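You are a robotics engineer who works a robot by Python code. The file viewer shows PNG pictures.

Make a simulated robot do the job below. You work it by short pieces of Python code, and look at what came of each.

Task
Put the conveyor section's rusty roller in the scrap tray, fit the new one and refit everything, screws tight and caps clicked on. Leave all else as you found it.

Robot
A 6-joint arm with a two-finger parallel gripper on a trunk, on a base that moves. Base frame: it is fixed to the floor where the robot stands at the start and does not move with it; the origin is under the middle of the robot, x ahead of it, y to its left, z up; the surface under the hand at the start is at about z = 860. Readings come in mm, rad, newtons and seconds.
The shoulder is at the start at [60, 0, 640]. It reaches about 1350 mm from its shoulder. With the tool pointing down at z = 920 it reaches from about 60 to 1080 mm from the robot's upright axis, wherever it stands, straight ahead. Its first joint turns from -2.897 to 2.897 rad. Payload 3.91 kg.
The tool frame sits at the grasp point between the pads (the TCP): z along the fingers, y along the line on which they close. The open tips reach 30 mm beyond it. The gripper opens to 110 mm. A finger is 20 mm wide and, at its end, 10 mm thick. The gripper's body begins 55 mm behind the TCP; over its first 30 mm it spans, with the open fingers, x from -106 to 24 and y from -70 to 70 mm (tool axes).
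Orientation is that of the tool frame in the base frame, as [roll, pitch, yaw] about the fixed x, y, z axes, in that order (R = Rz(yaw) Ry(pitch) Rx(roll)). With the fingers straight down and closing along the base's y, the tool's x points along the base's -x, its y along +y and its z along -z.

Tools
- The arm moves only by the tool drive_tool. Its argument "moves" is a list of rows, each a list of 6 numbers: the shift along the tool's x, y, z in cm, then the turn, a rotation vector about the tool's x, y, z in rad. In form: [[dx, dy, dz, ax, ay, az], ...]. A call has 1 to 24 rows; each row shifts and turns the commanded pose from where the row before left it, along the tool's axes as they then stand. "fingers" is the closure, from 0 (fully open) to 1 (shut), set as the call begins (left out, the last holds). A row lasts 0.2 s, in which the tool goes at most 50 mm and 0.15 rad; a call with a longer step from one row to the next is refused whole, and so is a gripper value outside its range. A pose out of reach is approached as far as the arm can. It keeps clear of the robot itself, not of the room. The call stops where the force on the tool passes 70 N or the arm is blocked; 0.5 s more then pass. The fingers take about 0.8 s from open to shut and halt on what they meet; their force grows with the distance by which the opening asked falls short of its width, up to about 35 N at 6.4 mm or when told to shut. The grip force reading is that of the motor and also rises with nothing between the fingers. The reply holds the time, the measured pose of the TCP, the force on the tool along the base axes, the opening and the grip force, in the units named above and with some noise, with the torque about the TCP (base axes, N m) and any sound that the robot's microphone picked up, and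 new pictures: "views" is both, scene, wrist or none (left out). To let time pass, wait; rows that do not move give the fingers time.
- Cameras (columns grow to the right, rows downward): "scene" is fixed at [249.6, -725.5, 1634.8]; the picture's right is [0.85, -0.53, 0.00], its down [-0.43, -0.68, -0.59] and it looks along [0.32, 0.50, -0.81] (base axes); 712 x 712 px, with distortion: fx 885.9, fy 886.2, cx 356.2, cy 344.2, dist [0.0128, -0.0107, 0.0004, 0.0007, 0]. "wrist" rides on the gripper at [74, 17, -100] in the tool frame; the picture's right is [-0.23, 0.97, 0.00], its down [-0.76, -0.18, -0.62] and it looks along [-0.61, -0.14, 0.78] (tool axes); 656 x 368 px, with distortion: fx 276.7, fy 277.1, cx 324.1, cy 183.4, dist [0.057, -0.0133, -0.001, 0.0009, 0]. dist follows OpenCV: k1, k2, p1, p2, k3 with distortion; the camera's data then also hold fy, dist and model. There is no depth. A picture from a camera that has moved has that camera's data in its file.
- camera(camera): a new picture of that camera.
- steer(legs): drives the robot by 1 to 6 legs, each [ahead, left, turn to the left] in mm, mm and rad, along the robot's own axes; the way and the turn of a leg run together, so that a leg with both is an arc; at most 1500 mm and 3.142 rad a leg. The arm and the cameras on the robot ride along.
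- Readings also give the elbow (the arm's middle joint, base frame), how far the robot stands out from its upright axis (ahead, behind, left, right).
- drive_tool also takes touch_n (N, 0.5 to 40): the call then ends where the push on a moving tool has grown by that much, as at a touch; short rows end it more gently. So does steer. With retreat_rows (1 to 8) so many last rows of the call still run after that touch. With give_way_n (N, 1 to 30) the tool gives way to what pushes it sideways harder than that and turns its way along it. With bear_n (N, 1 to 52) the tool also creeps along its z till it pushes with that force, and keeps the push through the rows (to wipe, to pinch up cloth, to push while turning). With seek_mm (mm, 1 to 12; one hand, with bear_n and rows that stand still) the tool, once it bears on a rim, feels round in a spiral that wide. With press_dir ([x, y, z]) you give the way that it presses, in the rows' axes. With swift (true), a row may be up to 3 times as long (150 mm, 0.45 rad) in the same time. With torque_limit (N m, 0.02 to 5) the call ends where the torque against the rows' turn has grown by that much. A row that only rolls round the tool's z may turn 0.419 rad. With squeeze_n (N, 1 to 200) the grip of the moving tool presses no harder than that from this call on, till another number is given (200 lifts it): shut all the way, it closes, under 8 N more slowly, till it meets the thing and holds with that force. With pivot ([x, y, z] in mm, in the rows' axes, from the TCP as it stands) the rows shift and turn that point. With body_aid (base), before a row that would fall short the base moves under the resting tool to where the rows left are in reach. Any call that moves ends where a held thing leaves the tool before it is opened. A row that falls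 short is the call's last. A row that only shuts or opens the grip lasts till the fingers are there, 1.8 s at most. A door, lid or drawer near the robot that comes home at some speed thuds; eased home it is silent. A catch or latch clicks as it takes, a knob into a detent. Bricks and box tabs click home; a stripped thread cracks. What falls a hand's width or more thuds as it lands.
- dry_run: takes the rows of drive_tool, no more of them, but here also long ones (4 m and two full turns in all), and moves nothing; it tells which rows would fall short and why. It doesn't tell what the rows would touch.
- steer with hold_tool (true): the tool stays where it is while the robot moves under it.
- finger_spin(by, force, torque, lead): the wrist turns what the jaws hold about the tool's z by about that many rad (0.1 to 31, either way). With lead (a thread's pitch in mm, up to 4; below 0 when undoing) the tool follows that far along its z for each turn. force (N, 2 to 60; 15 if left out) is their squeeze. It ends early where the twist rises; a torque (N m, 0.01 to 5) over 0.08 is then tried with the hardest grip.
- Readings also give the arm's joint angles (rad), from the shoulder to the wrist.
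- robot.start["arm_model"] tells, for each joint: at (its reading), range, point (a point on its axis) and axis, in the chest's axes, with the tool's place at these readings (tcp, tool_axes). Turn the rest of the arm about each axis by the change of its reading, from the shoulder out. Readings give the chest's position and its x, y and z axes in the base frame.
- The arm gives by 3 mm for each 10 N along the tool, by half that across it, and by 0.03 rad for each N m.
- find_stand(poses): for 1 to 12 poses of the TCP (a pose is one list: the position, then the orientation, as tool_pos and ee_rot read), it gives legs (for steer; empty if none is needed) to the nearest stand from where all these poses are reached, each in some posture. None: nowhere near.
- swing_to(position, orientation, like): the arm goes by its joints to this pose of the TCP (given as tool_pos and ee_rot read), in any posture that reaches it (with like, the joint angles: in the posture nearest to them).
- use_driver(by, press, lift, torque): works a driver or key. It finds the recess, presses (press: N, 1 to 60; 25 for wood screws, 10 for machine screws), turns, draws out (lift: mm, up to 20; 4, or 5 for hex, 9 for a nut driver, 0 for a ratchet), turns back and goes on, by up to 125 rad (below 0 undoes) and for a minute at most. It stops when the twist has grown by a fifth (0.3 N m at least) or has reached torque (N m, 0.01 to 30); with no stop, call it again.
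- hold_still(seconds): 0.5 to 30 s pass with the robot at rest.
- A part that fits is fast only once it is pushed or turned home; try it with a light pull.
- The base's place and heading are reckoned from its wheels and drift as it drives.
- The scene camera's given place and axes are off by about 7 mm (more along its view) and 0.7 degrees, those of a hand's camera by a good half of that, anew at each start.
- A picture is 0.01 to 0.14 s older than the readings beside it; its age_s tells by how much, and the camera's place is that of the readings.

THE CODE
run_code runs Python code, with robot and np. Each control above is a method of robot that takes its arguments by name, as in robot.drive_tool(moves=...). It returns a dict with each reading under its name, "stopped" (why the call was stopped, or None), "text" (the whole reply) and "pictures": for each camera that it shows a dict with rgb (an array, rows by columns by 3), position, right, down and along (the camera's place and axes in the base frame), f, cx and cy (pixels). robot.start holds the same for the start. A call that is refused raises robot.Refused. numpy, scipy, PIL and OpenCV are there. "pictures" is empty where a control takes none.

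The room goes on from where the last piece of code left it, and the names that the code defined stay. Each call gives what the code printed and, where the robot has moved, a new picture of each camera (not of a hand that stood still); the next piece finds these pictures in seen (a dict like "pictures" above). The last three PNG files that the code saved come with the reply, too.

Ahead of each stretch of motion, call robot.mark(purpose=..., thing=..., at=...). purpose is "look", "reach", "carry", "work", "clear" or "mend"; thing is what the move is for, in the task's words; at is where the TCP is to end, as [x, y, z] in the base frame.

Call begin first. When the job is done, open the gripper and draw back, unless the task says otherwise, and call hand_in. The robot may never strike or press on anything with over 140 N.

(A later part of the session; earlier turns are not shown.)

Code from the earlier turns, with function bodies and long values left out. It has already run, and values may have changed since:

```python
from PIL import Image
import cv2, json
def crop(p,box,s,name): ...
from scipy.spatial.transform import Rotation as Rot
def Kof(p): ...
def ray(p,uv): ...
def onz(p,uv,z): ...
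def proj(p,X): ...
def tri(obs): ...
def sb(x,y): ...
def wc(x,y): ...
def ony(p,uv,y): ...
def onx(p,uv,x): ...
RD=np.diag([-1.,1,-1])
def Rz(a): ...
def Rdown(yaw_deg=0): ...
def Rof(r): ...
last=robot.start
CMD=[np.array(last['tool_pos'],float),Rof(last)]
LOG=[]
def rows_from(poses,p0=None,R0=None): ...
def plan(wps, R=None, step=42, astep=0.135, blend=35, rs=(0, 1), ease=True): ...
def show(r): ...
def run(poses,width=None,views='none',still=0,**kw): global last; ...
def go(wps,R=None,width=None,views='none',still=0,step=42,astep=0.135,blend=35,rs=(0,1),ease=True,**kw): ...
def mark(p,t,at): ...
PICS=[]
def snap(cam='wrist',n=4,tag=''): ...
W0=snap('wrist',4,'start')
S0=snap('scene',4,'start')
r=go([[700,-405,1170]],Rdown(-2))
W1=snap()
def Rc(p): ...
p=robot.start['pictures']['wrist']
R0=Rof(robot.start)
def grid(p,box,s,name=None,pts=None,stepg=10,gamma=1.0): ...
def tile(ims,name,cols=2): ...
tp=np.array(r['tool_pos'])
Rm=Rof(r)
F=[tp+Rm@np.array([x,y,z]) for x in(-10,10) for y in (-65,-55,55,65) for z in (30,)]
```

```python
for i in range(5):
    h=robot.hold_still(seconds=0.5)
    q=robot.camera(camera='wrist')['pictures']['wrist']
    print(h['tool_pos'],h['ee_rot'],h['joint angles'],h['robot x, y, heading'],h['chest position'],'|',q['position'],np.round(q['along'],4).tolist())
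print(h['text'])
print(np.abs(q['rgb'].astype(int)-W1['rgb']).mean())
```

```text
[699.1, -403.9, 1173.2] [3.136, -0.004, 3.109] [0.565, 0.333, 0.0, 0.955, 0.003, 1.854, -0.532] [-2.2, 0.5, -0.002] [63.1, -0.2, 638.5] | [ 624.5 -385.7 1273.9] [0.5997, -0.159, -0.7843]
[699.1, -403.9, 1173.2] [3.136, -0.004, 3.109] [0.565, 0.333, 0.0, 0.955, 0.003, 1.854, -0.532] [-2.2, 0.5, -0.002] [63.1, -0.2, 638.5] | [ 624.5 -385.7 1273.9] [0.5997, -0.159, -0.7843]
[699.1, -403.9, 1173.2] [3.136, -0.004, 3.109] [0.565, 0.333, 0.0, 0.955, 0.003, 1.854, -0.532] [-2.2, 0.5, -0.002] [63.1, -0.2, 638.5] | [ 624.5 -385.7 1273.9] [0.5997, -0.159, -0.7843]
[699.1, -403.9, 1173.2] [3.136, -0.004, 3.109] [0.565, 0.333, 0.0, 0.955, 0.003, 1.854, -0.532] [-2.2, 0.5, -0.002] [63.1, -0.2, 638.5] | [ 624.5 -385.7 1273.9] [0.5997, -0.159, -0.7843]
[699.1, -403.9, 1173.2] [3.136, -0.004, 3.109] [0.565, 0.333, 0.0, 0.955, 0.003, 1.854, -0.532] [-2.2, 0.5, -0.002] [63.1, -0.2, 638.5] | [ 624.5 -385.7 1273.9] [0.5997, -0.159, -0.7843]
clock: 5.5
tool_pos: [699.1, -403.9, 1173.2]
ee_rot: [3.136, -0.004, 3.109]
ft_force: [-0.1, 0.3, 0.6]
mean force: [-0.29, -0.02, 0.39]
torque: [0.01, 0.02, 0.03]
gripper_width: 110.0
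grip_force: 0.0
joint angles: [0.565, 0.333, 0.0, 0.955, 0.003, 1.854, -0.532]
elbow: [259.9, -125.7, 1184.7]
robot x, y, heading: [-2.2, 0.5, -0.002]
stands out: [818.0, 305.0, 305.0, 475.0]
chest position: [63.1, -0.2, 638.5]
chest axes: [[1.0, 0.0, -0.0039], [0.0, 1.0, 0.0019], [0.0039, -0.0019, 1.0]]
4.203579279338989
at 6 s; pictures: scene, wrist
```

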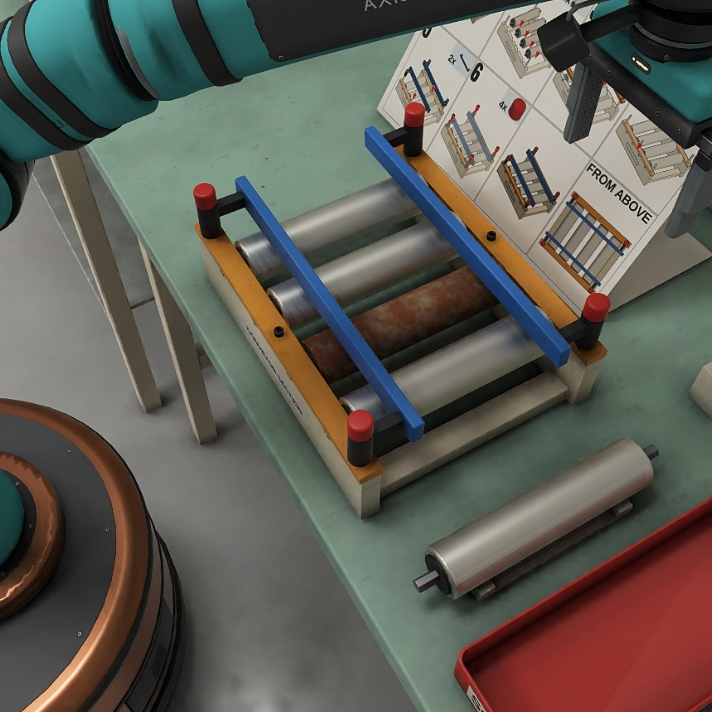

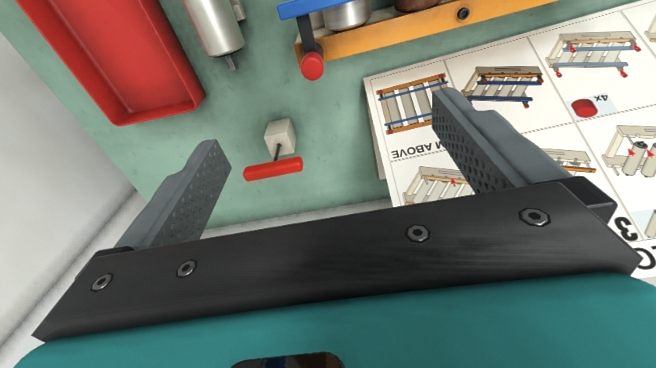

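```python
def snap(cam='wrist',tag=''):
    p=dict(robot.camera(camera=cam)['pictures'][cam])
    p['tp']=np.array(last['tool_pos'],float);p['tR']=Rof(last);p['w']=last['gripper_width'];p['cmd']=(CMD[0].copy(),CMD[1].copy())
    p['cam']=cam;p['tag']=tag;p['id']=len(PICS);PICS.append(p)
    return p
PICS.clear()
for p,rr,cam in((W0,robot.start,'wrist'),(S0,robot.start,'scene')):
    p['tp']=np.array(rr['tool_pos'],float);p['tR']=Rof(rr);p['w']=110.;p['cmd']=(p['tp'],p['tR']);p['id']=len(PICS);PICS.append(p)
last=h
W1=snap();S1=snap('scene')
tile([grid(W0,(360,125,440,215),8),grid(W0,(240,145,320,235),8),grid(W0,(0,0,80,90),8),grid(W0,(110,150,190,240),8)],'a.png')
tile([grid(S0,(355,90,435,170),8),grid(S0,(185,165,265,245),8),grid(S0,(335,400,435,490),7),grid(S0,(535,285,615,375),7)],'b.png')
tile([grid(S0,(255,40,375,165),5.5),grid(S1,(550,100,712,250),4.5),grid(W1,(430,0,510,80),8),grid(S0,(460,205,520,265),10)],'c.png')
```

```text
at 6 s; pictures: a.png, b.png, c.png
```

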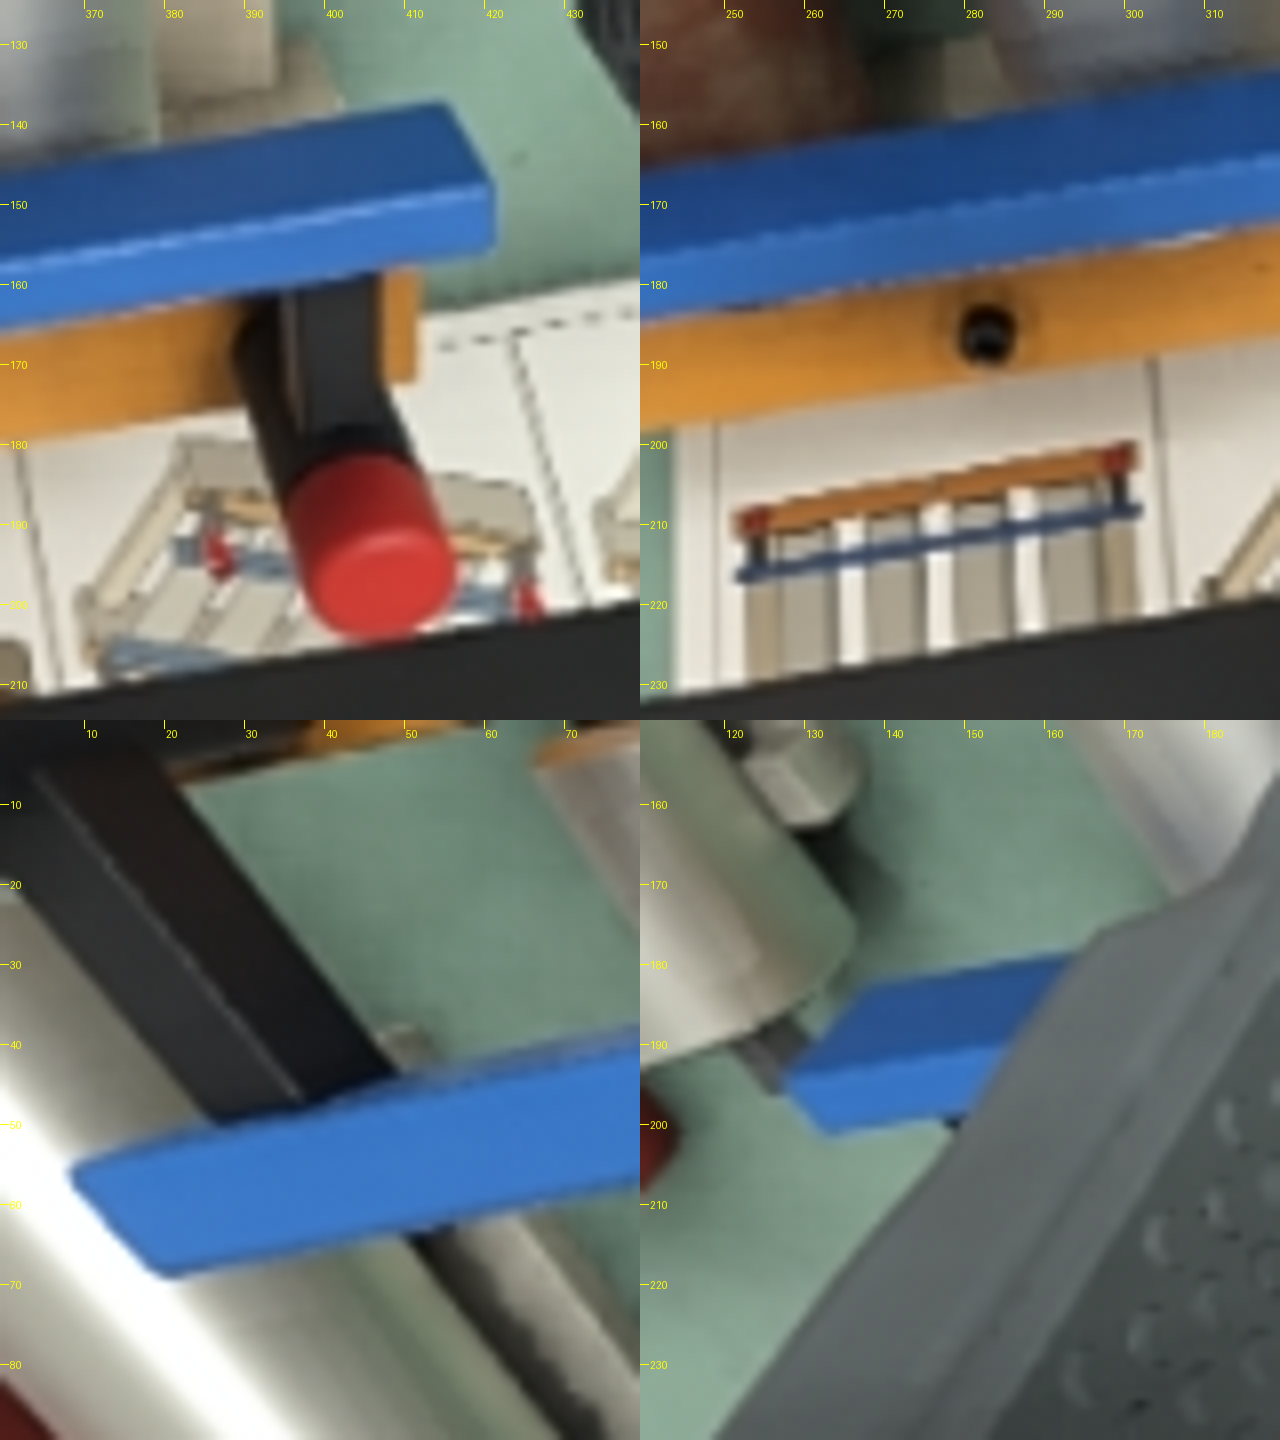

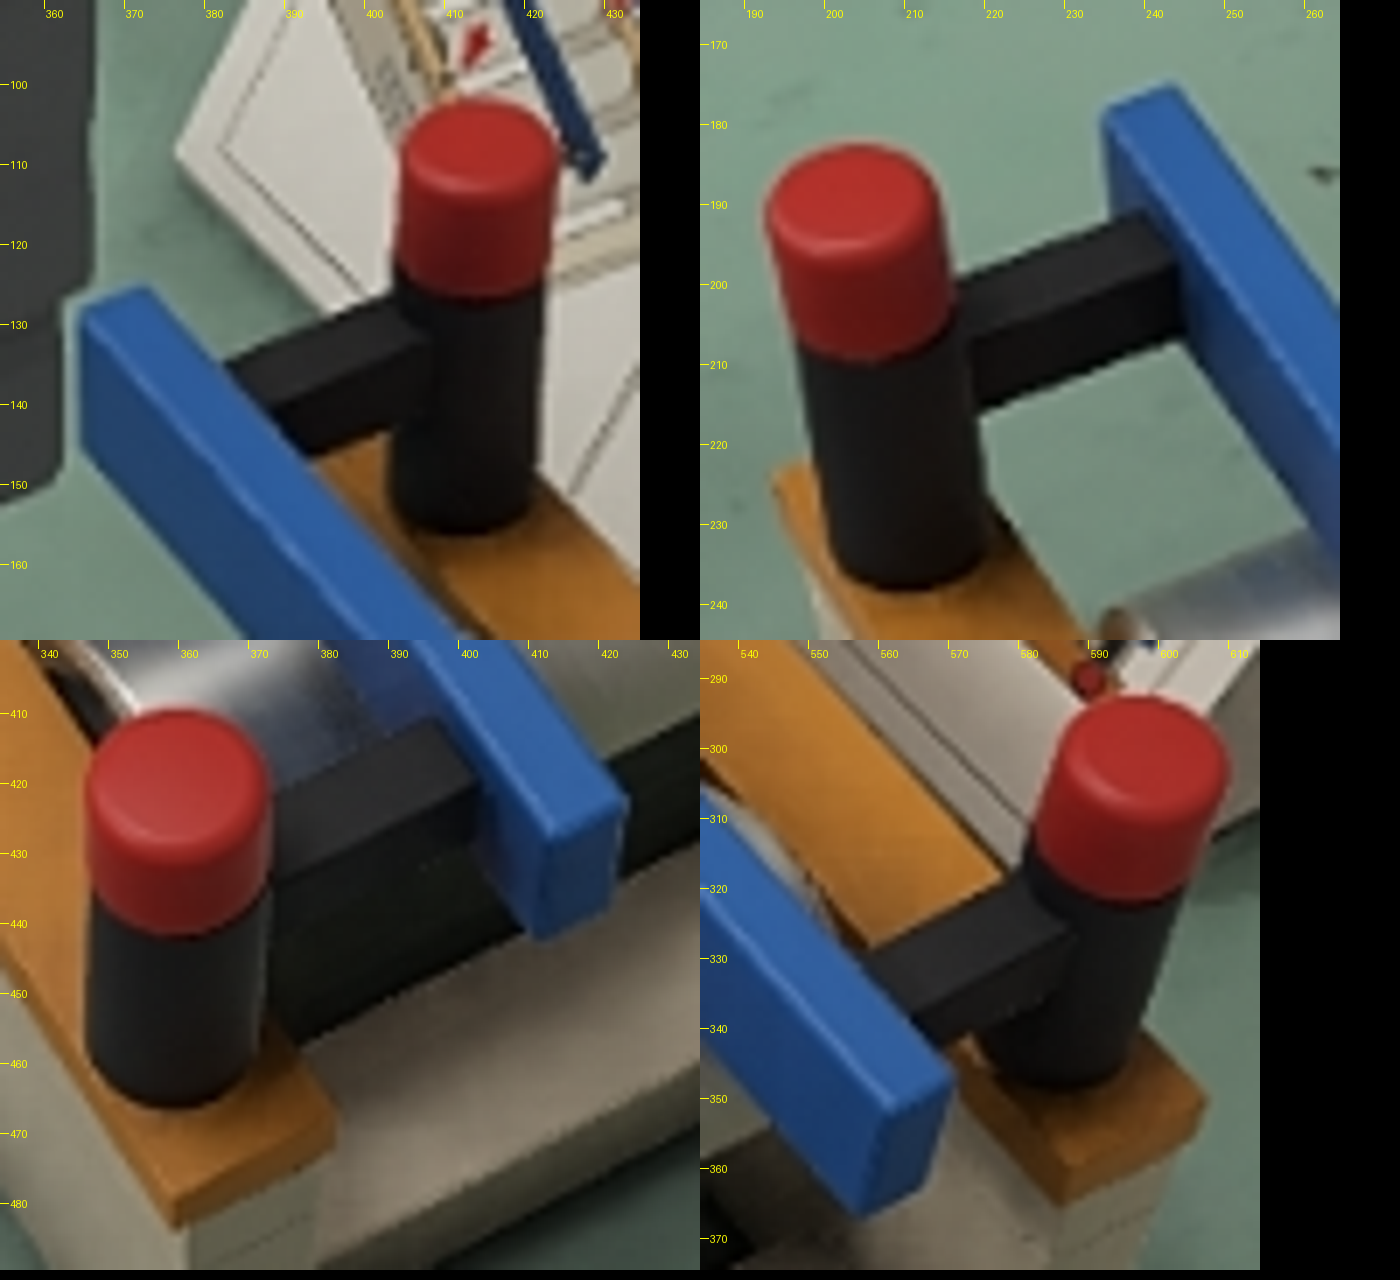

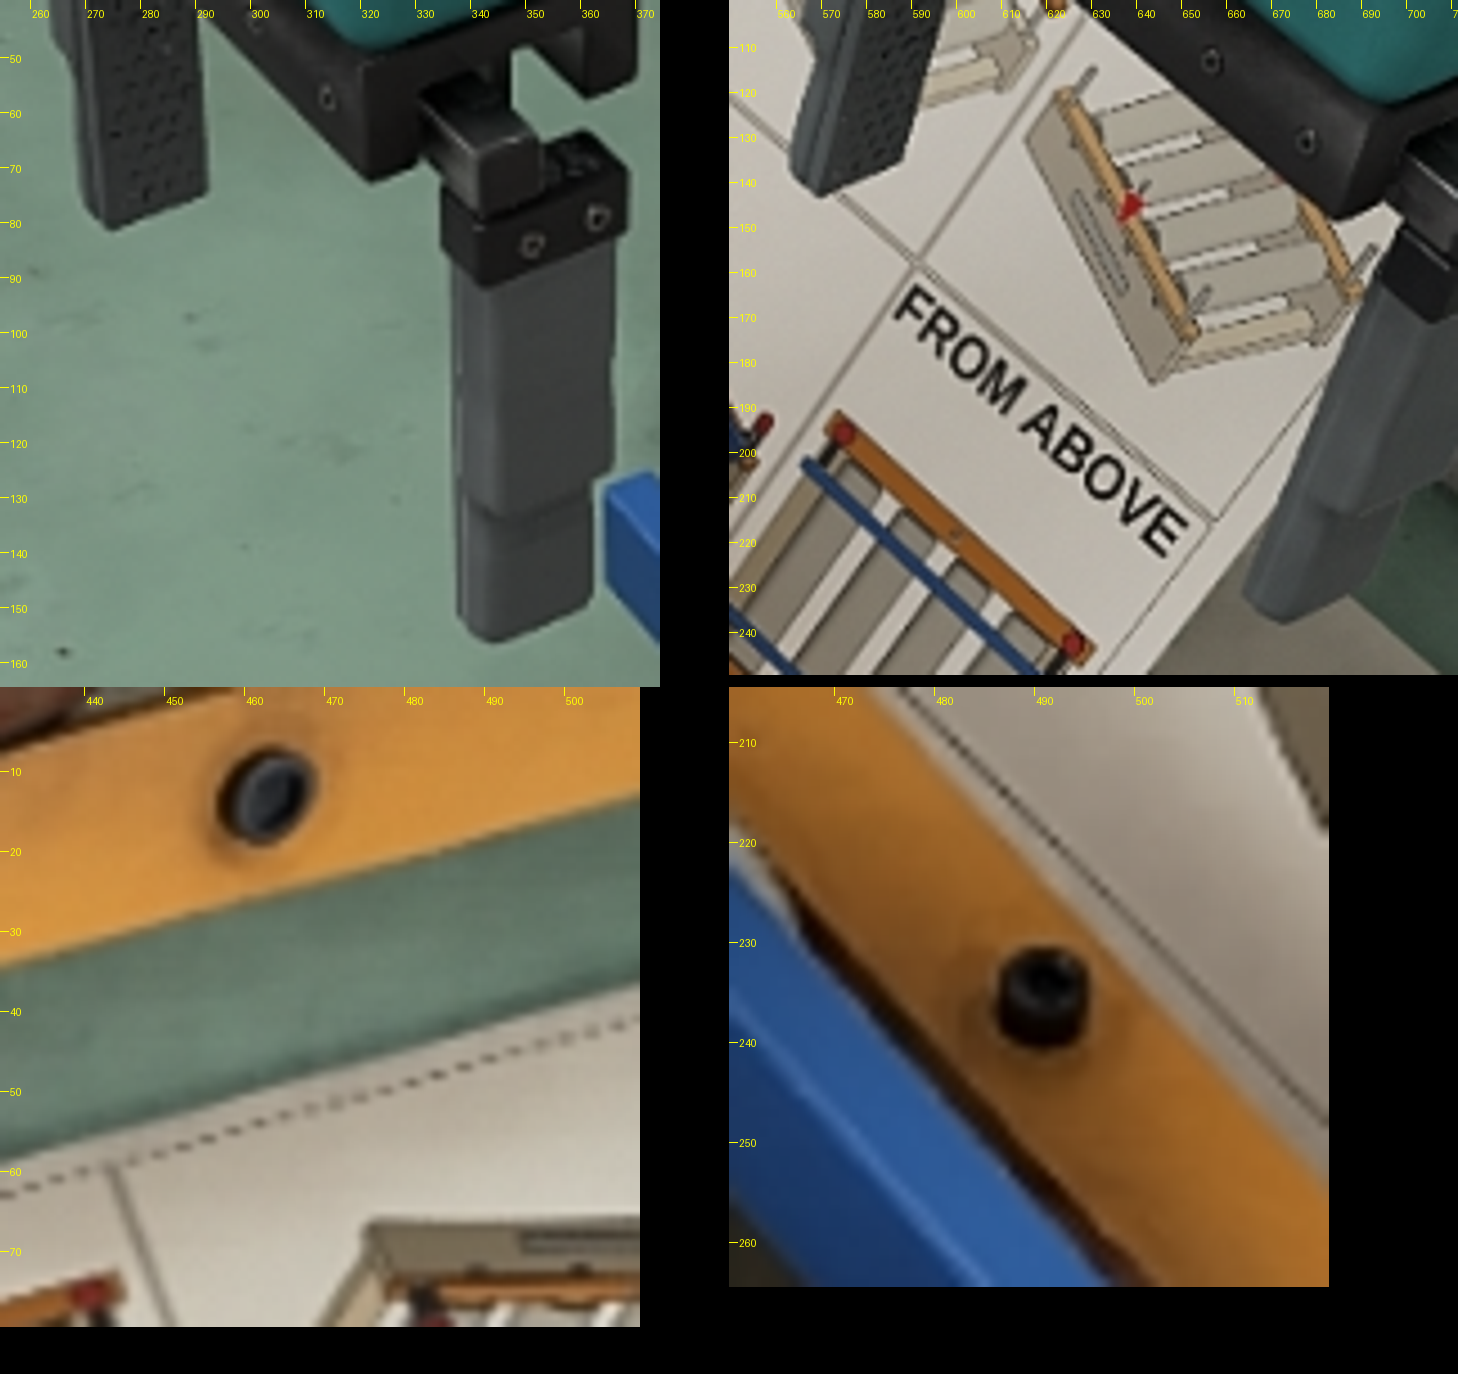

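```python
from scipy.optimize import least_squares
from scipy.sparse import lil_matrix
al=np.array([-0.6066,-0.1411,0.7824]);al/=np.linalg.norm(al)
ri=np.array([al[1],-al[0],0]);ri/=np.linalg.norm(ri); ri=ri*np.sign(ri[1])
MR0=np.stack([ri,np.cross(al,ri),al],1);MP0=np.array([74,17.2,-100.])
print(MR0)
def camtool(p):
    R=Rc(p)@MR0.T; U,_,V=np.linalg.svd(R);R=U@V
    return np.array(p['position'])-R@MP0,R
def fastproj(p,C,R,X):
    c=(np.atleast_2d(X)-C)@R; x=c[:,0]/c[:,2];y=c[:,1]/c[:,2];r2=x*x+y*y
    k1,k2,p1,p2,k3=p['dist'];f=1+k1*r2+k2*r2*r2
    return np.stack([p['f']*(x*f+2*p1*x*y+p2*(r2+2*x*x))+p['cx'],p['fy']*(y*f+p1*(r2+2*y*y)+2*p2*x*y)+p['cy']],1)
OBS=[];PT={};PRI=[];TOOLPT={}
CAL=dict(m=np.zeros(6),s=np.zeros(6),v={})
def E(v): return Rot.from_rotvec(v).as_matrix()
def vkey(p): return tuple(np.round(p['tp'],1))
SRC={'mode':'tool'}
def basepose(p):
    if SRC['mode']=='cam' and p['cam']=='wrist': return camtool(p)
    return p['tp'],p['tR']
def toolpose(p,cal=None):
    cal=cal or CAL; t,R=basepose(p); d=cal['v'].get(vkey(p),np.zeros(6))
    return t+d[:3],E(d[3:]/1000)@R
def campose(p,cal=None):
    cal=cal or CAL
    if p['cam']=='scene':
        U,_,V=np.linalg.svd(Rc(p)); return p['position']+cal['s'][:3],E(cal['s'][3:]/1000)@U@V
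    t,R=toolpose(p,cal); return t+R@(MP0+cal['m'][:3]),R@E(cal['m'][3:]/1000)@MR0
def cal(p):
    q=dict(p);C,R=campose(p);q['position']=C;q['right'],q['down'],q['along']=R.T;return q
def ob(p,name,uv,s=0.6): OBS.append((p['id'],name,np.array(uv,float),s))
def ptpos(p,name,P,cal):
    if name[0]=='@':   # finger points: @L..., @R...; body points @B...
        t,R=toolpose(p,cal); X=P[name].copy()
        if name[1]=='L': X[1]-=p['w']/2
        if name[1]=='R': X[1]+=p['w']/2
        return t+R@X
    return P[name]
def solve(verbose=True,vs=(1.0,2.0)):
    names=sorted({o[1] for o in OBS})
    for n in names:
        if n not in PT:
            os_=[(cal(PICS[o[0]]),o[2]) for o in OBS if o[1]==n]
            try: PT[n]=tri(os_)[0] if len(os_)>1 else onz(*os_[0],950)
            except Exception: PT[n]=onz(*os_[0],950)
    keys=sorted({vkey(PICS[o[0]]) for o in OBS if PICS[o[0]]['cam']=='wrist' or o[1][0]=='@'})
    x0=np.r_[CAL['m'],CAL['s'],np.concatenate([CAL['v'].get(k,np.zeros(6)) for k in keys]),np.concatenate([PT[n] for n in names])]
    def un(x):
        c=dict(m=x[:6],s=x[6:12],v={k:x[12+6*i:18+6*i] for i,k in enumerate(keys)})
        o=12+6*len(keys);return c,{n:x[o+3*i:o+3*i+3] for i,n in enumerate(names)}
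    ids=sorted({o[0] for o in OBS});by={i:[o for o in OBS if o[0]==i] for i in ids}
    def f(x,det=False):
        c,P=un(x);rs=[];D=[]
        for i in ids:
            p=PICS[i];C,R=campose(p,c)
            e=fastproj(p,C,R,np.array([ptpos(p,o[1],P,c) for o in by[i]]))-np.array([o[2] for o in by[i]])
            rs.append((e/np.array([o[3] for o in by[i]])[:,None]).ravel());D+=[(i,o[1],ee) for o,ee in zip(by[i],e)]
        if det: return D
        rs.append(c['m']/np.array([3,3,3,6,6,6.]));rs.append(c['s']/np.array([6,6,6,10,10,10.]))
        for k in keys: rs.append(c['v'][k]/np.repeat(vs,3))
        for n in names:
            if n in TOOLPT: rs.append((P[n]-TOOLPT[n][0])/TOOLPT[n][1])
            else: rs.append((P[n]-PT[n])/300)
        for g in PRI: rs.append(np.atleast_1d(g(P)))
        return np.concatenate(rs)
    s=least_squares(f,x0,loss='soft_l1',f_scale=2.0,max_nfev=30)
    c,P=un(s.x);CAL.update(m=c['m'],s=c['s']);CAL['v'].update(c['v']);PT.update({k:v.copy() for k,v in P.items()})
    print('cost',round(s.cost,1),'mount',c['m'],'scene',c['s'])
    if verbose:
        for k in keys: print('  view',k,c['v'][k])
        for n in names: print('  ',n,P[n])
    for i,n,e in f(s.x,True):
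        if np.linalg.norm(e)>1.5: print('   big',i,n,e)
def tpt(n,X,s): TOOLPT[n]=(np.array(X,float),np.array(s,float)*np.ones(3));PT[n]=np.array(X,float)
tpt('@Lp',(10,0,30),.4);tpt('@Lm',(-10,0,30),.4);tpt('@Rp',(10,0,30),.4);tpt('@Rm',(-10,0,30),.4)
for n,uv in {'@Lp':(215.3,138.3),'@Lm':(231.4,167.2),'@Rp':(432,90.5),'@Rm':(431.4,127.2)}.items(): ob(W1,n,uv)
ob(S0,'@Rp',(274.6,81.3));ob(S0,'@Rm',(292.2,74.4));ob(S1,'@Rp',(570,143.2));ob(S1,'@Rm',(588.3,135))
ob(S0,'capFL',(414.4,108.2));ob(W0,'capFL',(407,197.3))
ob(S0,'capFR',(597.7,301.2));ob(W1,'capFR',(311.7,68.2))
ob(S0,'capNL',(203.5,189.4));ob(S0,'capNR',(360,419.4))
ob(S0,'scrF',(491.3,233.8));ob(W0,'scrF',(283,187.3));ob(W1,'scrF',(463.6,13.5))
ob(S0,'rFLi',(364.2,128.5));ob(W0,'rFLi',(421.3,147.8))
ob(S0,'rFLo',(372.8,124.8));ob(W0,'rFLo',(421.5,155.5))
ob(S0,'rFLib',(364.3,145.3));ob(W0,'rFLib',(415.3,137))
ob(S0,'rFRi',(561.3,352));ob(W0,'rFRi',(126.7,194.8));ob(W1,'rFRi',(276,5.5))
ob(S0,'rFRo',(571,346.5));ob(W0,'rFRo',(132.7,201.7));ob(W1,'rFRo',(280.3,20.6))
ob(S0,'rFRib',(557.2,367.5));ob(W0,'rFRib',(137.5,182.7),1)
ob(S0,'rNRo',(413.3,428));ob(W0,'rNRo',(7.7,56))
ob(S0,'rNRi',(424.5,422.3));ob(W0,'rNRi',(19.5,69.8))
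ob(S0,'sFRi',(587.7,359.5),1);ob(W1,'sFRi',(292.3,44.3))
ob(S0,'sh1',(591.5,158.5));
OBS.pop()
ob(S0,'shDot',(575.2,195.8));ob(W1,'shDot',(440.7,75.3),1);ob(W0,'shDot',(299,201.7),1)
OBS[-3:]=[]   # the sheet's drawing is turned, matched below instead
ob(S0,'shDot',(546,250.5),2);OBS.pop()
ob(S0,'tabspot',(262.3,186.3));ob(W0,'tabspot',(514.5,30.2),1.2);OBS.pop();OBS.pop()
PRI.append(lambda P:np.array([P['capFL'][2]-P['capFR'][2],P['capNL'][2]-P['capFR'][2],P['capNR'][2]-P['capFR'][2]])/0.3)
PRI.append(lambda P:np.array([P[k][2]-P['rFRi'][2] for k in ('rFRo','rFLi','rFLo','rNRo','rNRi')])/0.3)
for mode in ('cam','tool'):
    SRC['mode']=mode;CAL['v'].clear();solve()
```

```text
[[-0.23 -0.76 -0.61]
 [ 0.97 -0.18 -0.14]
 [ 0.   -0.62  0.78]]
cost 11.1 mount [-6.79 -0.57  0.35 -2.6   2.76  0.74] scene [-4.85  0.59 -4.21 -7.77 -0.22 -3.91]
  view (np.float64(555.4), np.float64(-168.8), np.float64(1140.3)) [-0.71 -0.26  0.76 -0.91  1.53 -0.3 ]
  view (np.float64(699.1), np.float64(-403.9), np.float64(1173.2)) [ 0.85  0.22 -0.63  1.41 -0.87 -0.13]
   @Lm [-9.65 -0.09 30.14]
   @Lp [ 9.84 -0.05 29.9 ]
   @Rm [-9.77  0.13 30.02]
   @Rp [ 9.65  0.01 29.91]
   capFL [ 715.44 -105.64 1001.16]
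   capFR [ 703.86 -416.16 1001.16]
   capNL [ 465.01  -95.92 1001.16]
   capNR [ 453.47 -406.59 1001.16]
   rFLi [665.2  -83.76 980.8 ]
   rFLib [665.73 -83.7  956.1 ]
   rFLo [675.98 -83.71 980.78]
   rFRi [ 651.51 -433.57  980.82]
   rFRib [ 652.14 -434.05  956.67]
   rFRo [ 662.92 -433.78  980.91]
   rNRi [ 505.4  -427.9   980.77]
   rNRo [ 494.1  -427.46  980.77]
   sFRi [ 690.82 -435.84  942.33]
   scrF [ 710.72 -260.72  944.94]
cost 7.3 mount [-6.58 -0.84  0.3  -2.93  1.93 -2.3 ] scene [ 0.68  1.16 -4.26 -8.03  4.68 -0.7 ]
  view (np.float64(555.4), np.float64(-168.8), np.float64(1140.3)) [ 0.07  0.3   0.08  0.01 -0.08  0.64]
  view (np.float64(699.1), np.float64(-403.9), np.float64(1173.2)) [-0.09 -0.33  0.03  0.3   0.64 -0.33]
   @Lm [-9.73 -0.09 30.1 ]
   @Lp [ 9.77 -0.08 29.86]
   @Rm [-9.69  0.17 30.08]
   @Rp [ 9.74  0.01 29.94]
   capFL [ 713.96 -106.29 1000.95]
   capFR [ 703.96 -415.32 1000.94]
   capNL [ 465.09  -95.86 1000.94]
   capNR [ 454.59 -405.99 1000.94]
   rFLi [663.56 -84.9  981.1 ]
   rFLib [663.74 -85.12 957.11]
   rFLo [674.28 -84.81 981.08]
   rFRi [ 651.56 -432.92  981.11]
   rFRib [ 652.02 -433.39  956.98]
   rFRo [ 662.94 -433.09  981.17]
   rNRi [ 506.11 -427.44  981.06]
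   rNRo [ 494.88 -427.01  981.06]
   sFRi [ 690.92 -434.97  942.05]
   scrF [ 709.71 -260.3   945.47]
at 6 s; pictures: none, as the robot has not moved
```

```python
def sync():
    CMD[0]=np.array(last['tool_pos'],float);CMD[1]=Rof(last)
_go=go
def go(wps,R=None,resync=True,**kw):
    if R is None: R=CMD[1].copy()
    if resync: sync()
    return _go(wps,R,**kw)
SC=cal(S0)
for n,uv in dict(frameFR=(362,517.5),tabcorner=(66,103),tabedge2=(424,710),tabedge3=(200,350),sheetL=(376.3,108.5),sheetR=(608,310),tabL=(262,35)).items():
    print(n,onz(SC,uv,860))
YAW=-1.9
mark('reach','red cap, far right',[704,-415.4,1014])
r=go([[704,-415.4,1052]],Rdown(YAW),width=46)
W2=snap();S2=snap('scene')
C=cal(W2)
grid(W2,(220,40,440,220),6,'a.png',pts=proj(C,[PT['capFR']]+[ptpos(W2,n,PT,CAL) for n in('@Lp','@Lm','@Rp','@Rm')]))
```

```text
frameFR [ 444.64 -426.18  860.  ]
tabcorner [430.7  288.55 860.  ]
tabedge2 [ 396.05 -598.04  860.  ]
tabedge3 [ 401.77 -170.97  860.  ]
sheetL [775.07  59.02 860.  ]
sheetR [ 806.73 -361.74  860.  ]
tabL [723.73 280.97 860.  ]
t 6.7 pos [ 704.4 -413.3 1048. ] err [ 0.4  2.1 -4. ] rot err(mrad) [ 0.33 -8.02  0.57] F [-0.2, -0.4, 0.4] T [0.0, -0.02, 0.01] w 45.7 g 0.1 stop None
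at 7 s; pictures: scene, wrist, a.png
```

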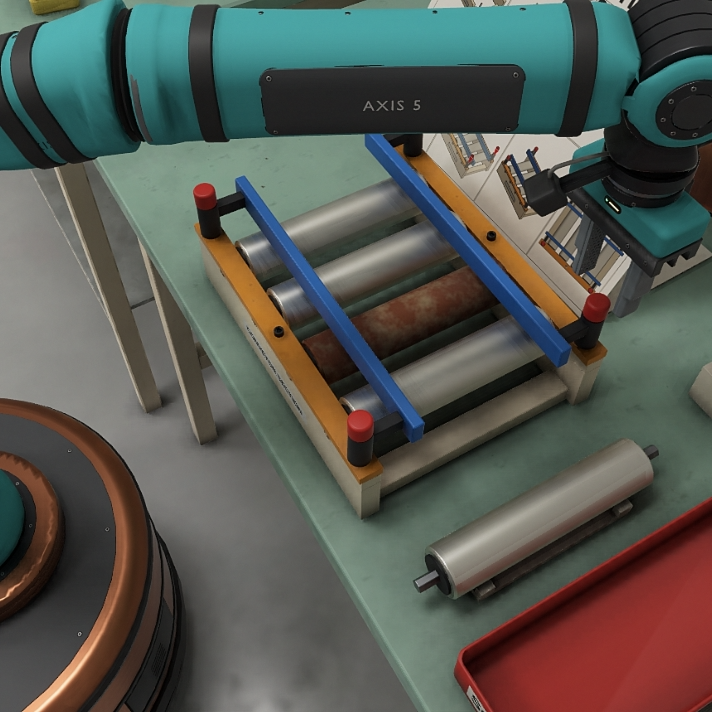

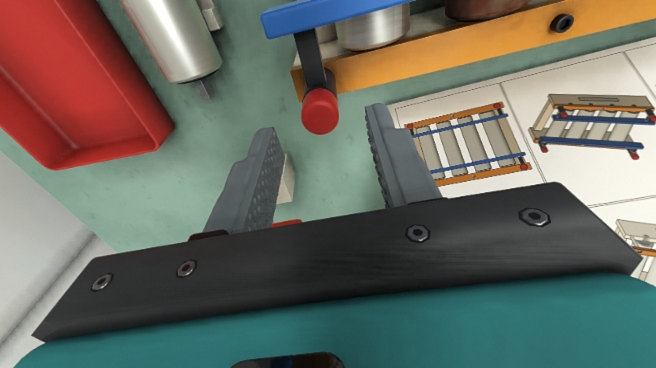

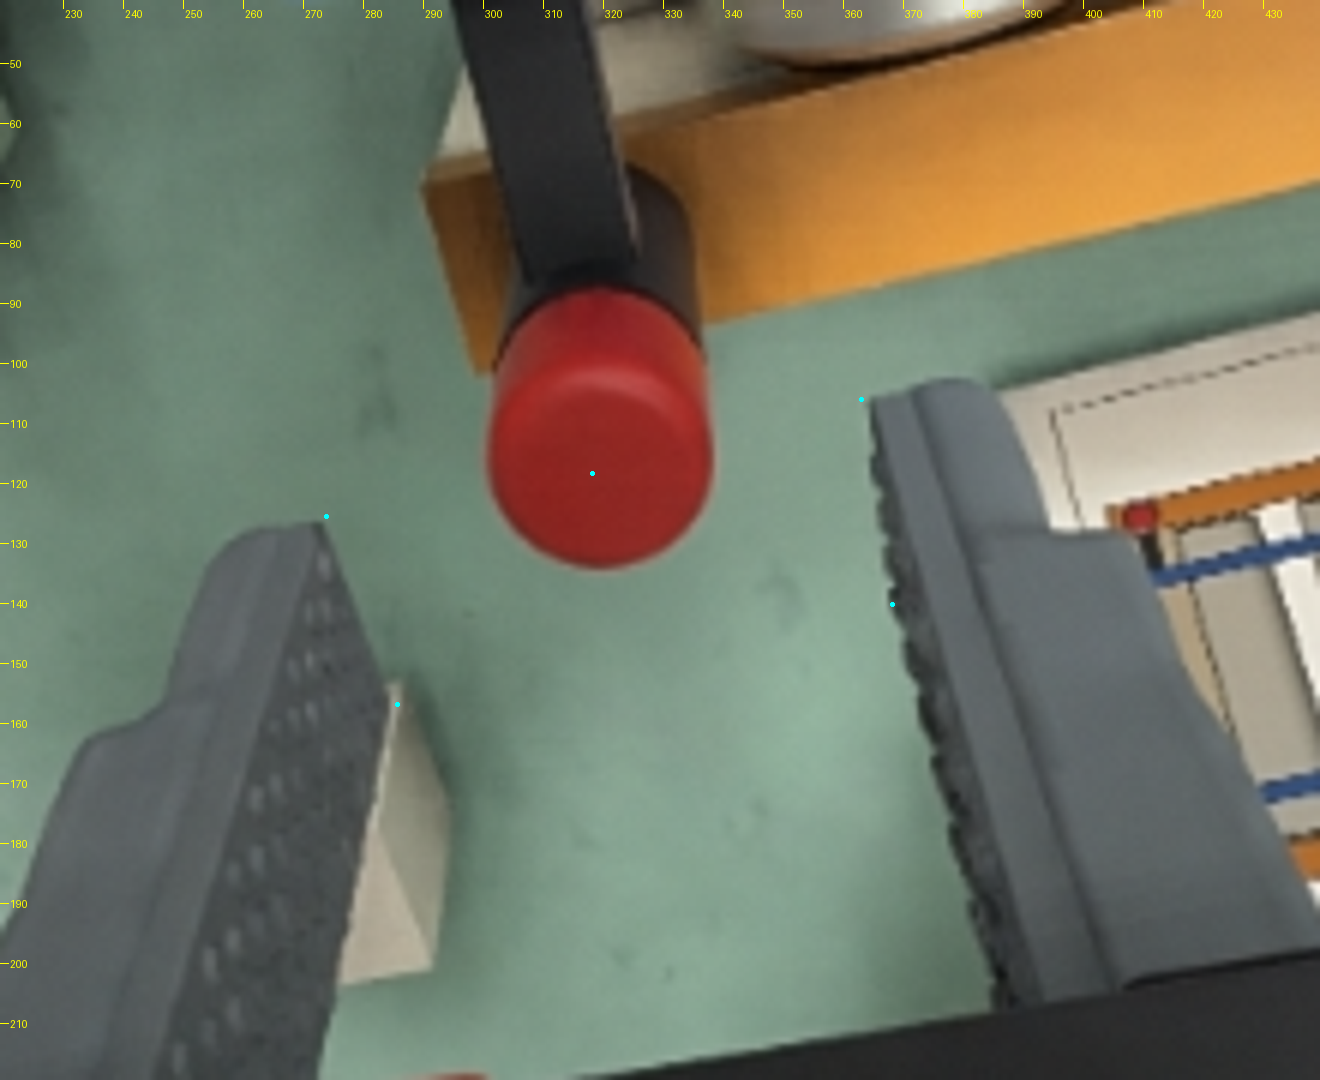

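```python
from scipy.spatial import ConvexHull
from scipy import ndimage as ndi
def redness(a):
    a=a.astype(float);return (a[...,0]-np.maximum(a[...,1],a[...,2]))/(a[...,0]+25)
def contour(f,lev,seed,up=6,rad=60):
    x0,y0=max(int(seed[0]-rad),0),max(int(seed[1]-rad),0)
    g=f[y0:int(seed[1]+rad),x0:int(seed[0]+rad)].astype(np.float32)
    G=cv2.resize(g,None,fx=up,fy=up,interpolation=cv2.INTER_CUBIC)
    lab,n=ndi.label(G>lev); l=lab[int((seed[1]-y0+.5)*up),int((seed[0]-x0+.5)*up)]
    if l==0: return None
    m=ndi.binary_fill_holes(lab==l).astype(np.uint8)
    c=max(cv2.findContours(m,cv2.RETR_EXTERNAL,cv2.CHAIN_APPROX_NONE)[0],key=len)[:,0].astype(float)
    return ((c+.5)/up-.5+[x0,y0])[::4]
def hulld(uv,c):
    eq=ConvexHull(uv).equations;return (c@eq[:,:2].T+eq[:,2]).max(1)
def cyl(r,h,f=1.5,n=48):
    t=np.linspace(0,2*np.pi,n,endpoint=False);o=[]
    for rr,z in [(r,-h),(r,-f),(r-0.3*f,-0.3*f),(r-f,0)]: o.append(np.c_[rr*np.cos(t),rr*np.sin(t),np.full(n,z)])
    return np.vstack(o)
def capfit(p,X0,r=11,h=20,free=(0,1),lev=0.25):
    C,R=campose(p);seed=fastproj(p,C,R,np.array(X0)-[0,0,3])[0]
    c=contour(redness(p['rgb']),lev,seed)
    b=np.r_[X0,r,h].astype(float);free=list(free)
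    def f(x):
        q=b.copy();q[free]=x
        return hulld(fastproj(p,C,R,q[:3]+cyl(q[3],q[4])),c)
    s=least_squares(f,b[free],loss='soft_l1',f_scale=0.4,diff_step=1e-5);b[free]=s.x
    return b,fastproj(p,C,R,b[:3])[0],float(np.std(s.fun))
for p,n in ((W2,'capFR'),(W1,'capFR'),(W0,'capFL'),(S0,'capFR'),(S0,'capFL'),(S0,'capNL'),(S0,'capNR')):
    print(p['id'],n,capfit(p,PT[n],free=(0,1,3,4),lev=0.25 if p['cam']=='wrist' else 0.3))
tile([grid(W2,(535,0,595,50),10),grid(W2,(250,0,330,60),8)],'a.png')
grid(S2,(560,220,670,330),8,'b.png',pts=proj(cal(S2),[ptpos(S2,n,PT,CAL) for n in('@Lp','@Lm','@Rp','@Rm')]))
```

```text
4 capFR (array([    703.54,    -414.96,    1000.94,      11.12, 8443161.29]), array([318.64, 117.55]), 5.6066946067147505)
2 capFR (array([  666.38,  -395.07,  1000.94,    34.71, -1420.34]), array([322.05,  15.28]), 12.260686917192842)
0 capFL (array([ 716.39, -105.56, 1000.95,   10.71,   21.17]), array([407.92, 198.96]), 0.34222149610547037)
1 capFR (array([ 692.85, -407.35, 1000.94,   23.78,    0.95]), array([582.5 , 300.38]), 7.687453640717881)
1 capFL (array([ 715.1 , -105.  , 1000.95,   10.59,   19.23]), array([414.54, 107.48]), 0.1722531173472485)
1 capNL (array([ 464.99,  -95.69, 1000.94,   10.49,   19.2 ]), array([203.33, 189.34]), 0.19267096481096554)
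1 capNR (array([ 448.42, -405.89, 1000.94,   16.28,   -1.21]), array([353.61, 422.75]), 4.244242641081106)
at 7 s; pictures: a.png, b.png
```

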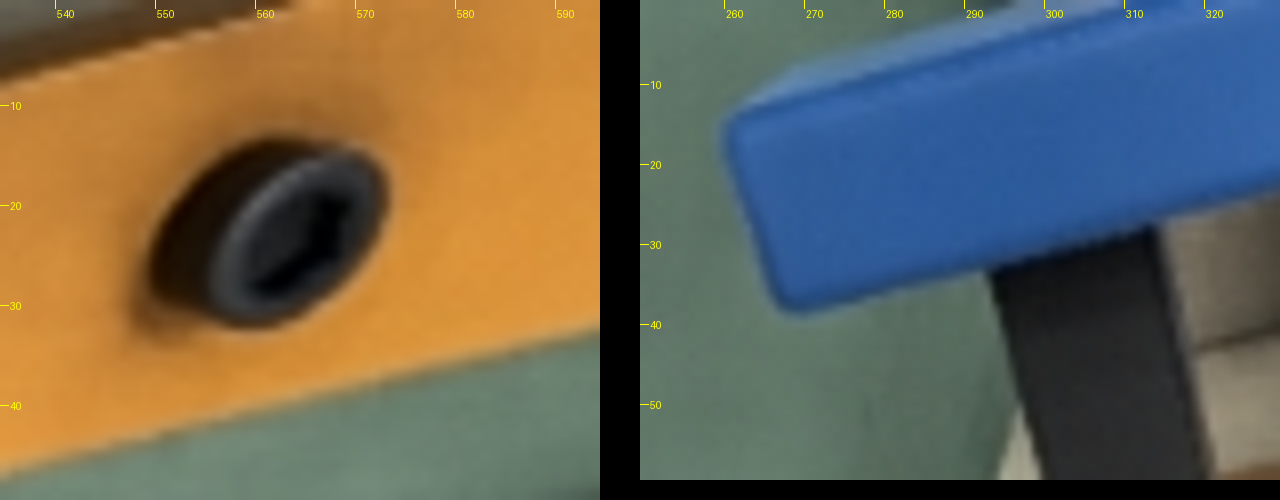

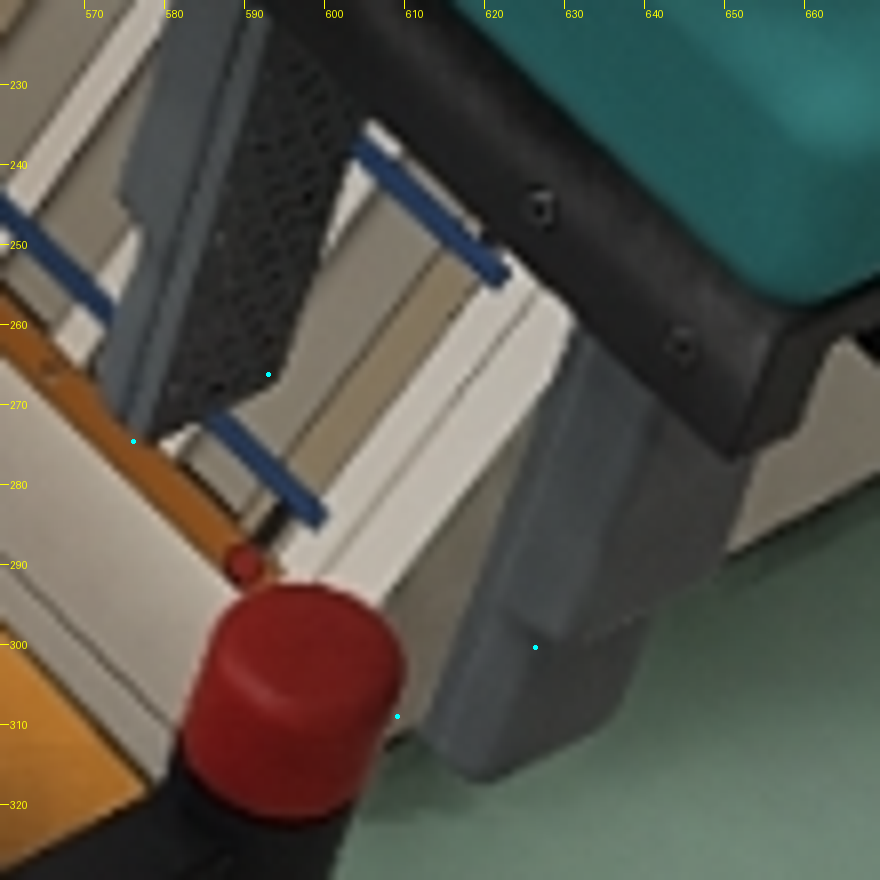

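```python
def redness(a):
    a=a.astype(float);R,G,B=a[...,0],a[...,1],a[...,2];return np.minimum(R-G,R-2*G+B)/(R+25)
def setob(p,n,uv,s=0.6):
    OBS[:]=[o for o in OBS if not(o[0]==p['id'] and o[1]==n)];ob(p,n,uv,s)
for p,n in ((W2,'capFR'),(W1,'capFR'),(W0,'capFL'),(S0,'capFR'),(S0,'capFL'),(S0,'capNL'),(S0,'capNR')):
    b,uv,sd=capfit(p,PT[n],free=(0,1,3,4),lev=0.3);print(p['id'],n,b,uv,sd)
    if sd<0.5: setob(p,n,uv,0.4)
ob(W2,'scrF',(564.4,23));ob(W2,'rFRi',(259,13.8));ob(W2,'rFRo',(266.3,40));ob(W2,'sFRi',(289.3,70))
ob(W2,'@Lp',(273.2,126));ob(W2,'@Rp',(364.2,106));ob(S2,'@Rp',(578,274.7));ob(S2,'@Rm',(594.3,267))
solve()
```

```text
4 capFR [ 704.13 -414.59 1000.94   10.49   20.53] [319.55 118.33] 0.19798066237684842
2 capFR [ 704.41 -415.43 1000.94   10.5    21.84] [311.64  68.71] 0.22383173917305704
0 capFL [ 716.41 -105.52 1000.95   10.14   21.46] [407.96 198.97] 0.3325815007876624
1 capFR [ 705.05 -414.79 1000.94   10.63   19.64] [598.23 300.2 ] 1.3431817250943894
1 capFL [ 714.95 -105.14 1000.95   10.39   19.17] [414.5 107.6] 0.17582446058867496
1 capNL [ 464.97  -95.83 1000.94   10.33   19.12] [203.38 189.43] 0.22486612379574591
1 capNR [ 454.51 -405.88 1000.94   10.73   19.3 ] [359.85 419.35] 0.3893945078323751
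cost 12.9 mount [-6.65 -0.65  0.23 -1.63  2.94 -1.92] scene [ 0.38  1.75 -5.1  -7.56  3.99 -0.83]
  view (np.float64(555.4), np.float64(-168.8), np.float64(1140.3)) [-0.    0.48  0.14 -0.4  -0.05  0.81]
  view (np.float64(699.1), np.float64(-403.9), np.float64(1173.2)) [-0.3   0.03  0.04  0.82  0.56 -0.08]
  view (np.float64(704.4), np.float64(-413.3), np.float64(1048.0)) [ 0.29 -0.57 -0.05 -0.35  0.13 -0.34]
   @Lm [-9.7  -0.12 30.1 ]
   @Lp [ 9.76 -0.25 29.84]
   @Rm [-9.64  0.17 30.06]
   @Rp [ 9.68  0.2  29.97]
   capFL [ 714.36 -105.78 1002.17]
   capFR [ 703.69 -415.03 1002.11]
   capNL [ 464.65  -96.56 1002.11]
   capNR [ 454.13 -405.9  1002.11]
   rFLi [662.88 -85.21 981.91]
   rFLib [663.06 -85.45 957.98]
   rFLo [673.58 -85.11 981.89]
   rFRi [ 650.94 -432.47  981.92]
   rFRib [ 651.45 -433.1   957.84]
   rFRo [ 662.57 -433.1   981.99]
   rNRi [ 505.76 -427.22  981.88]
   rNRo [ 494.54 -426.79  981.88]
   sFRi [ 690.46 -434.36  942.34]
   scrF [ 709.08 -260.27  946.38]
at 7 s; pictures: none, as the robot has not moved
```

```python
def grip(width=0,n=1,**kw):
    global last
    r=robot.drive_tool(moves=[[0]*6]*n,fingers=float(np.clip(1-width/110,0,1)),**kw);last=r;LOG.append(r);show(r);return r
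r=go([[703.6,-414.8,1016]],Rdown(YAW),step=20,width=36)
r=grip(0)
GR={'capFR':(np.array(r['tool_pos']),Rof(r))}
print(r['joint angles'],r['elbow'])
```

```text
t 7.6 pos [ 703.9 -417.1 1017.3] err [ 0.3 -2.3  1.3] rot err(mrad) [-0.46  4.02  0.57] F [-0.4, 1.0, -0.5] T [-0.01, 0.01, 0.01] w 36.2 g 0.1 stop None
t 8.1 pos [ 702.9 -414.5 1017.6] err [-0.7  0.3  1.6] rot err(mrad) [-1.49  3.05  0.57] F [-1.0, 7.5, 1.4] T [0.06, 0.06, 0.04] w 21.0 g 35.8 stop None
   > mean force: [-0.32, 4.2, 0.64]
[0.574, 0.288, 0.0, 1.311, -0.002, 1.539, -0.543] [239.9, -116.0, 1195.4]
at 8 s; pictures: scene, wrist
```

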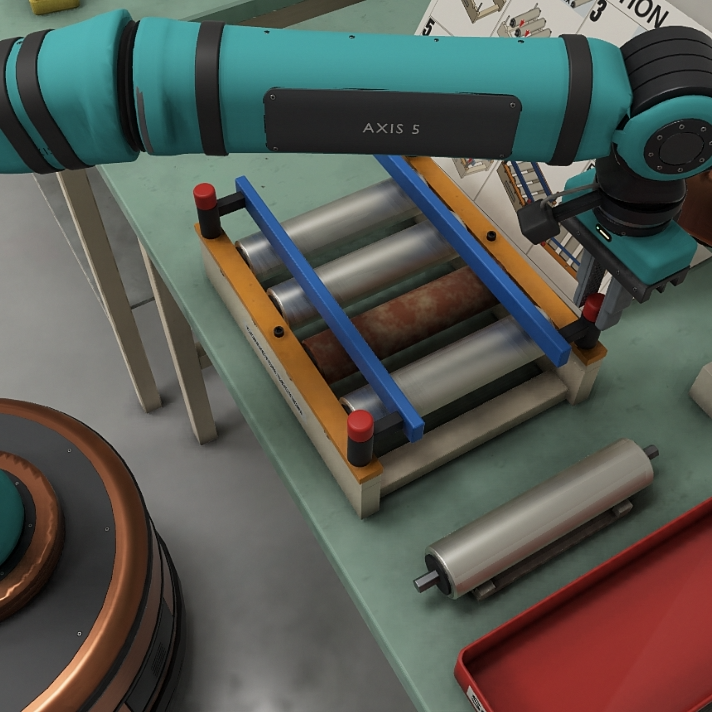

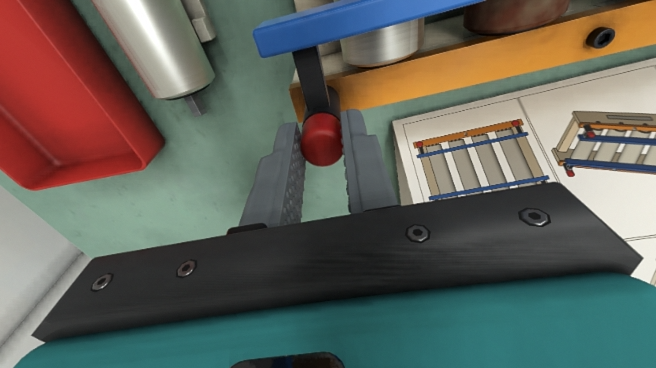

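```python
W3=snap();print(capfit(W3,PT['capFR'],free=(0,1,2),r=10.5,h=20.3,lev=0.3))
mark('work','red cap, far right',[703,-414.5,1050])
sync();p0=CMD[0].copy();R0=CMD[1].copy()
r=run([(p0+[0,1.5,z],R0) for z in (3,8,14,22,32)])
W4=snap();S4=snap('scene')
tile([grid(W4,(260,50,380,190),6),grid(S4,(550,250,650,370),7)],'a.png')
```

```text
(array([ 705.08, -415.41,  999.03,   10.5 ,   20.3 ]), array([321.31, 148.79]), 0.5500388868058871)
t 9.6 pos [ 702.8 -416.2 1049.4] err [-0.1 -3.2 -0.2] rot err(mrad) [-5.13 -3.84  1.  ] F [0.4, -0.3, 0.3] T [0.01, -0.03, 0.04] w 21.0 g 35.3 stop None
   > heard: pop
at 10 s; pictures: scene, wrist, a.png
```

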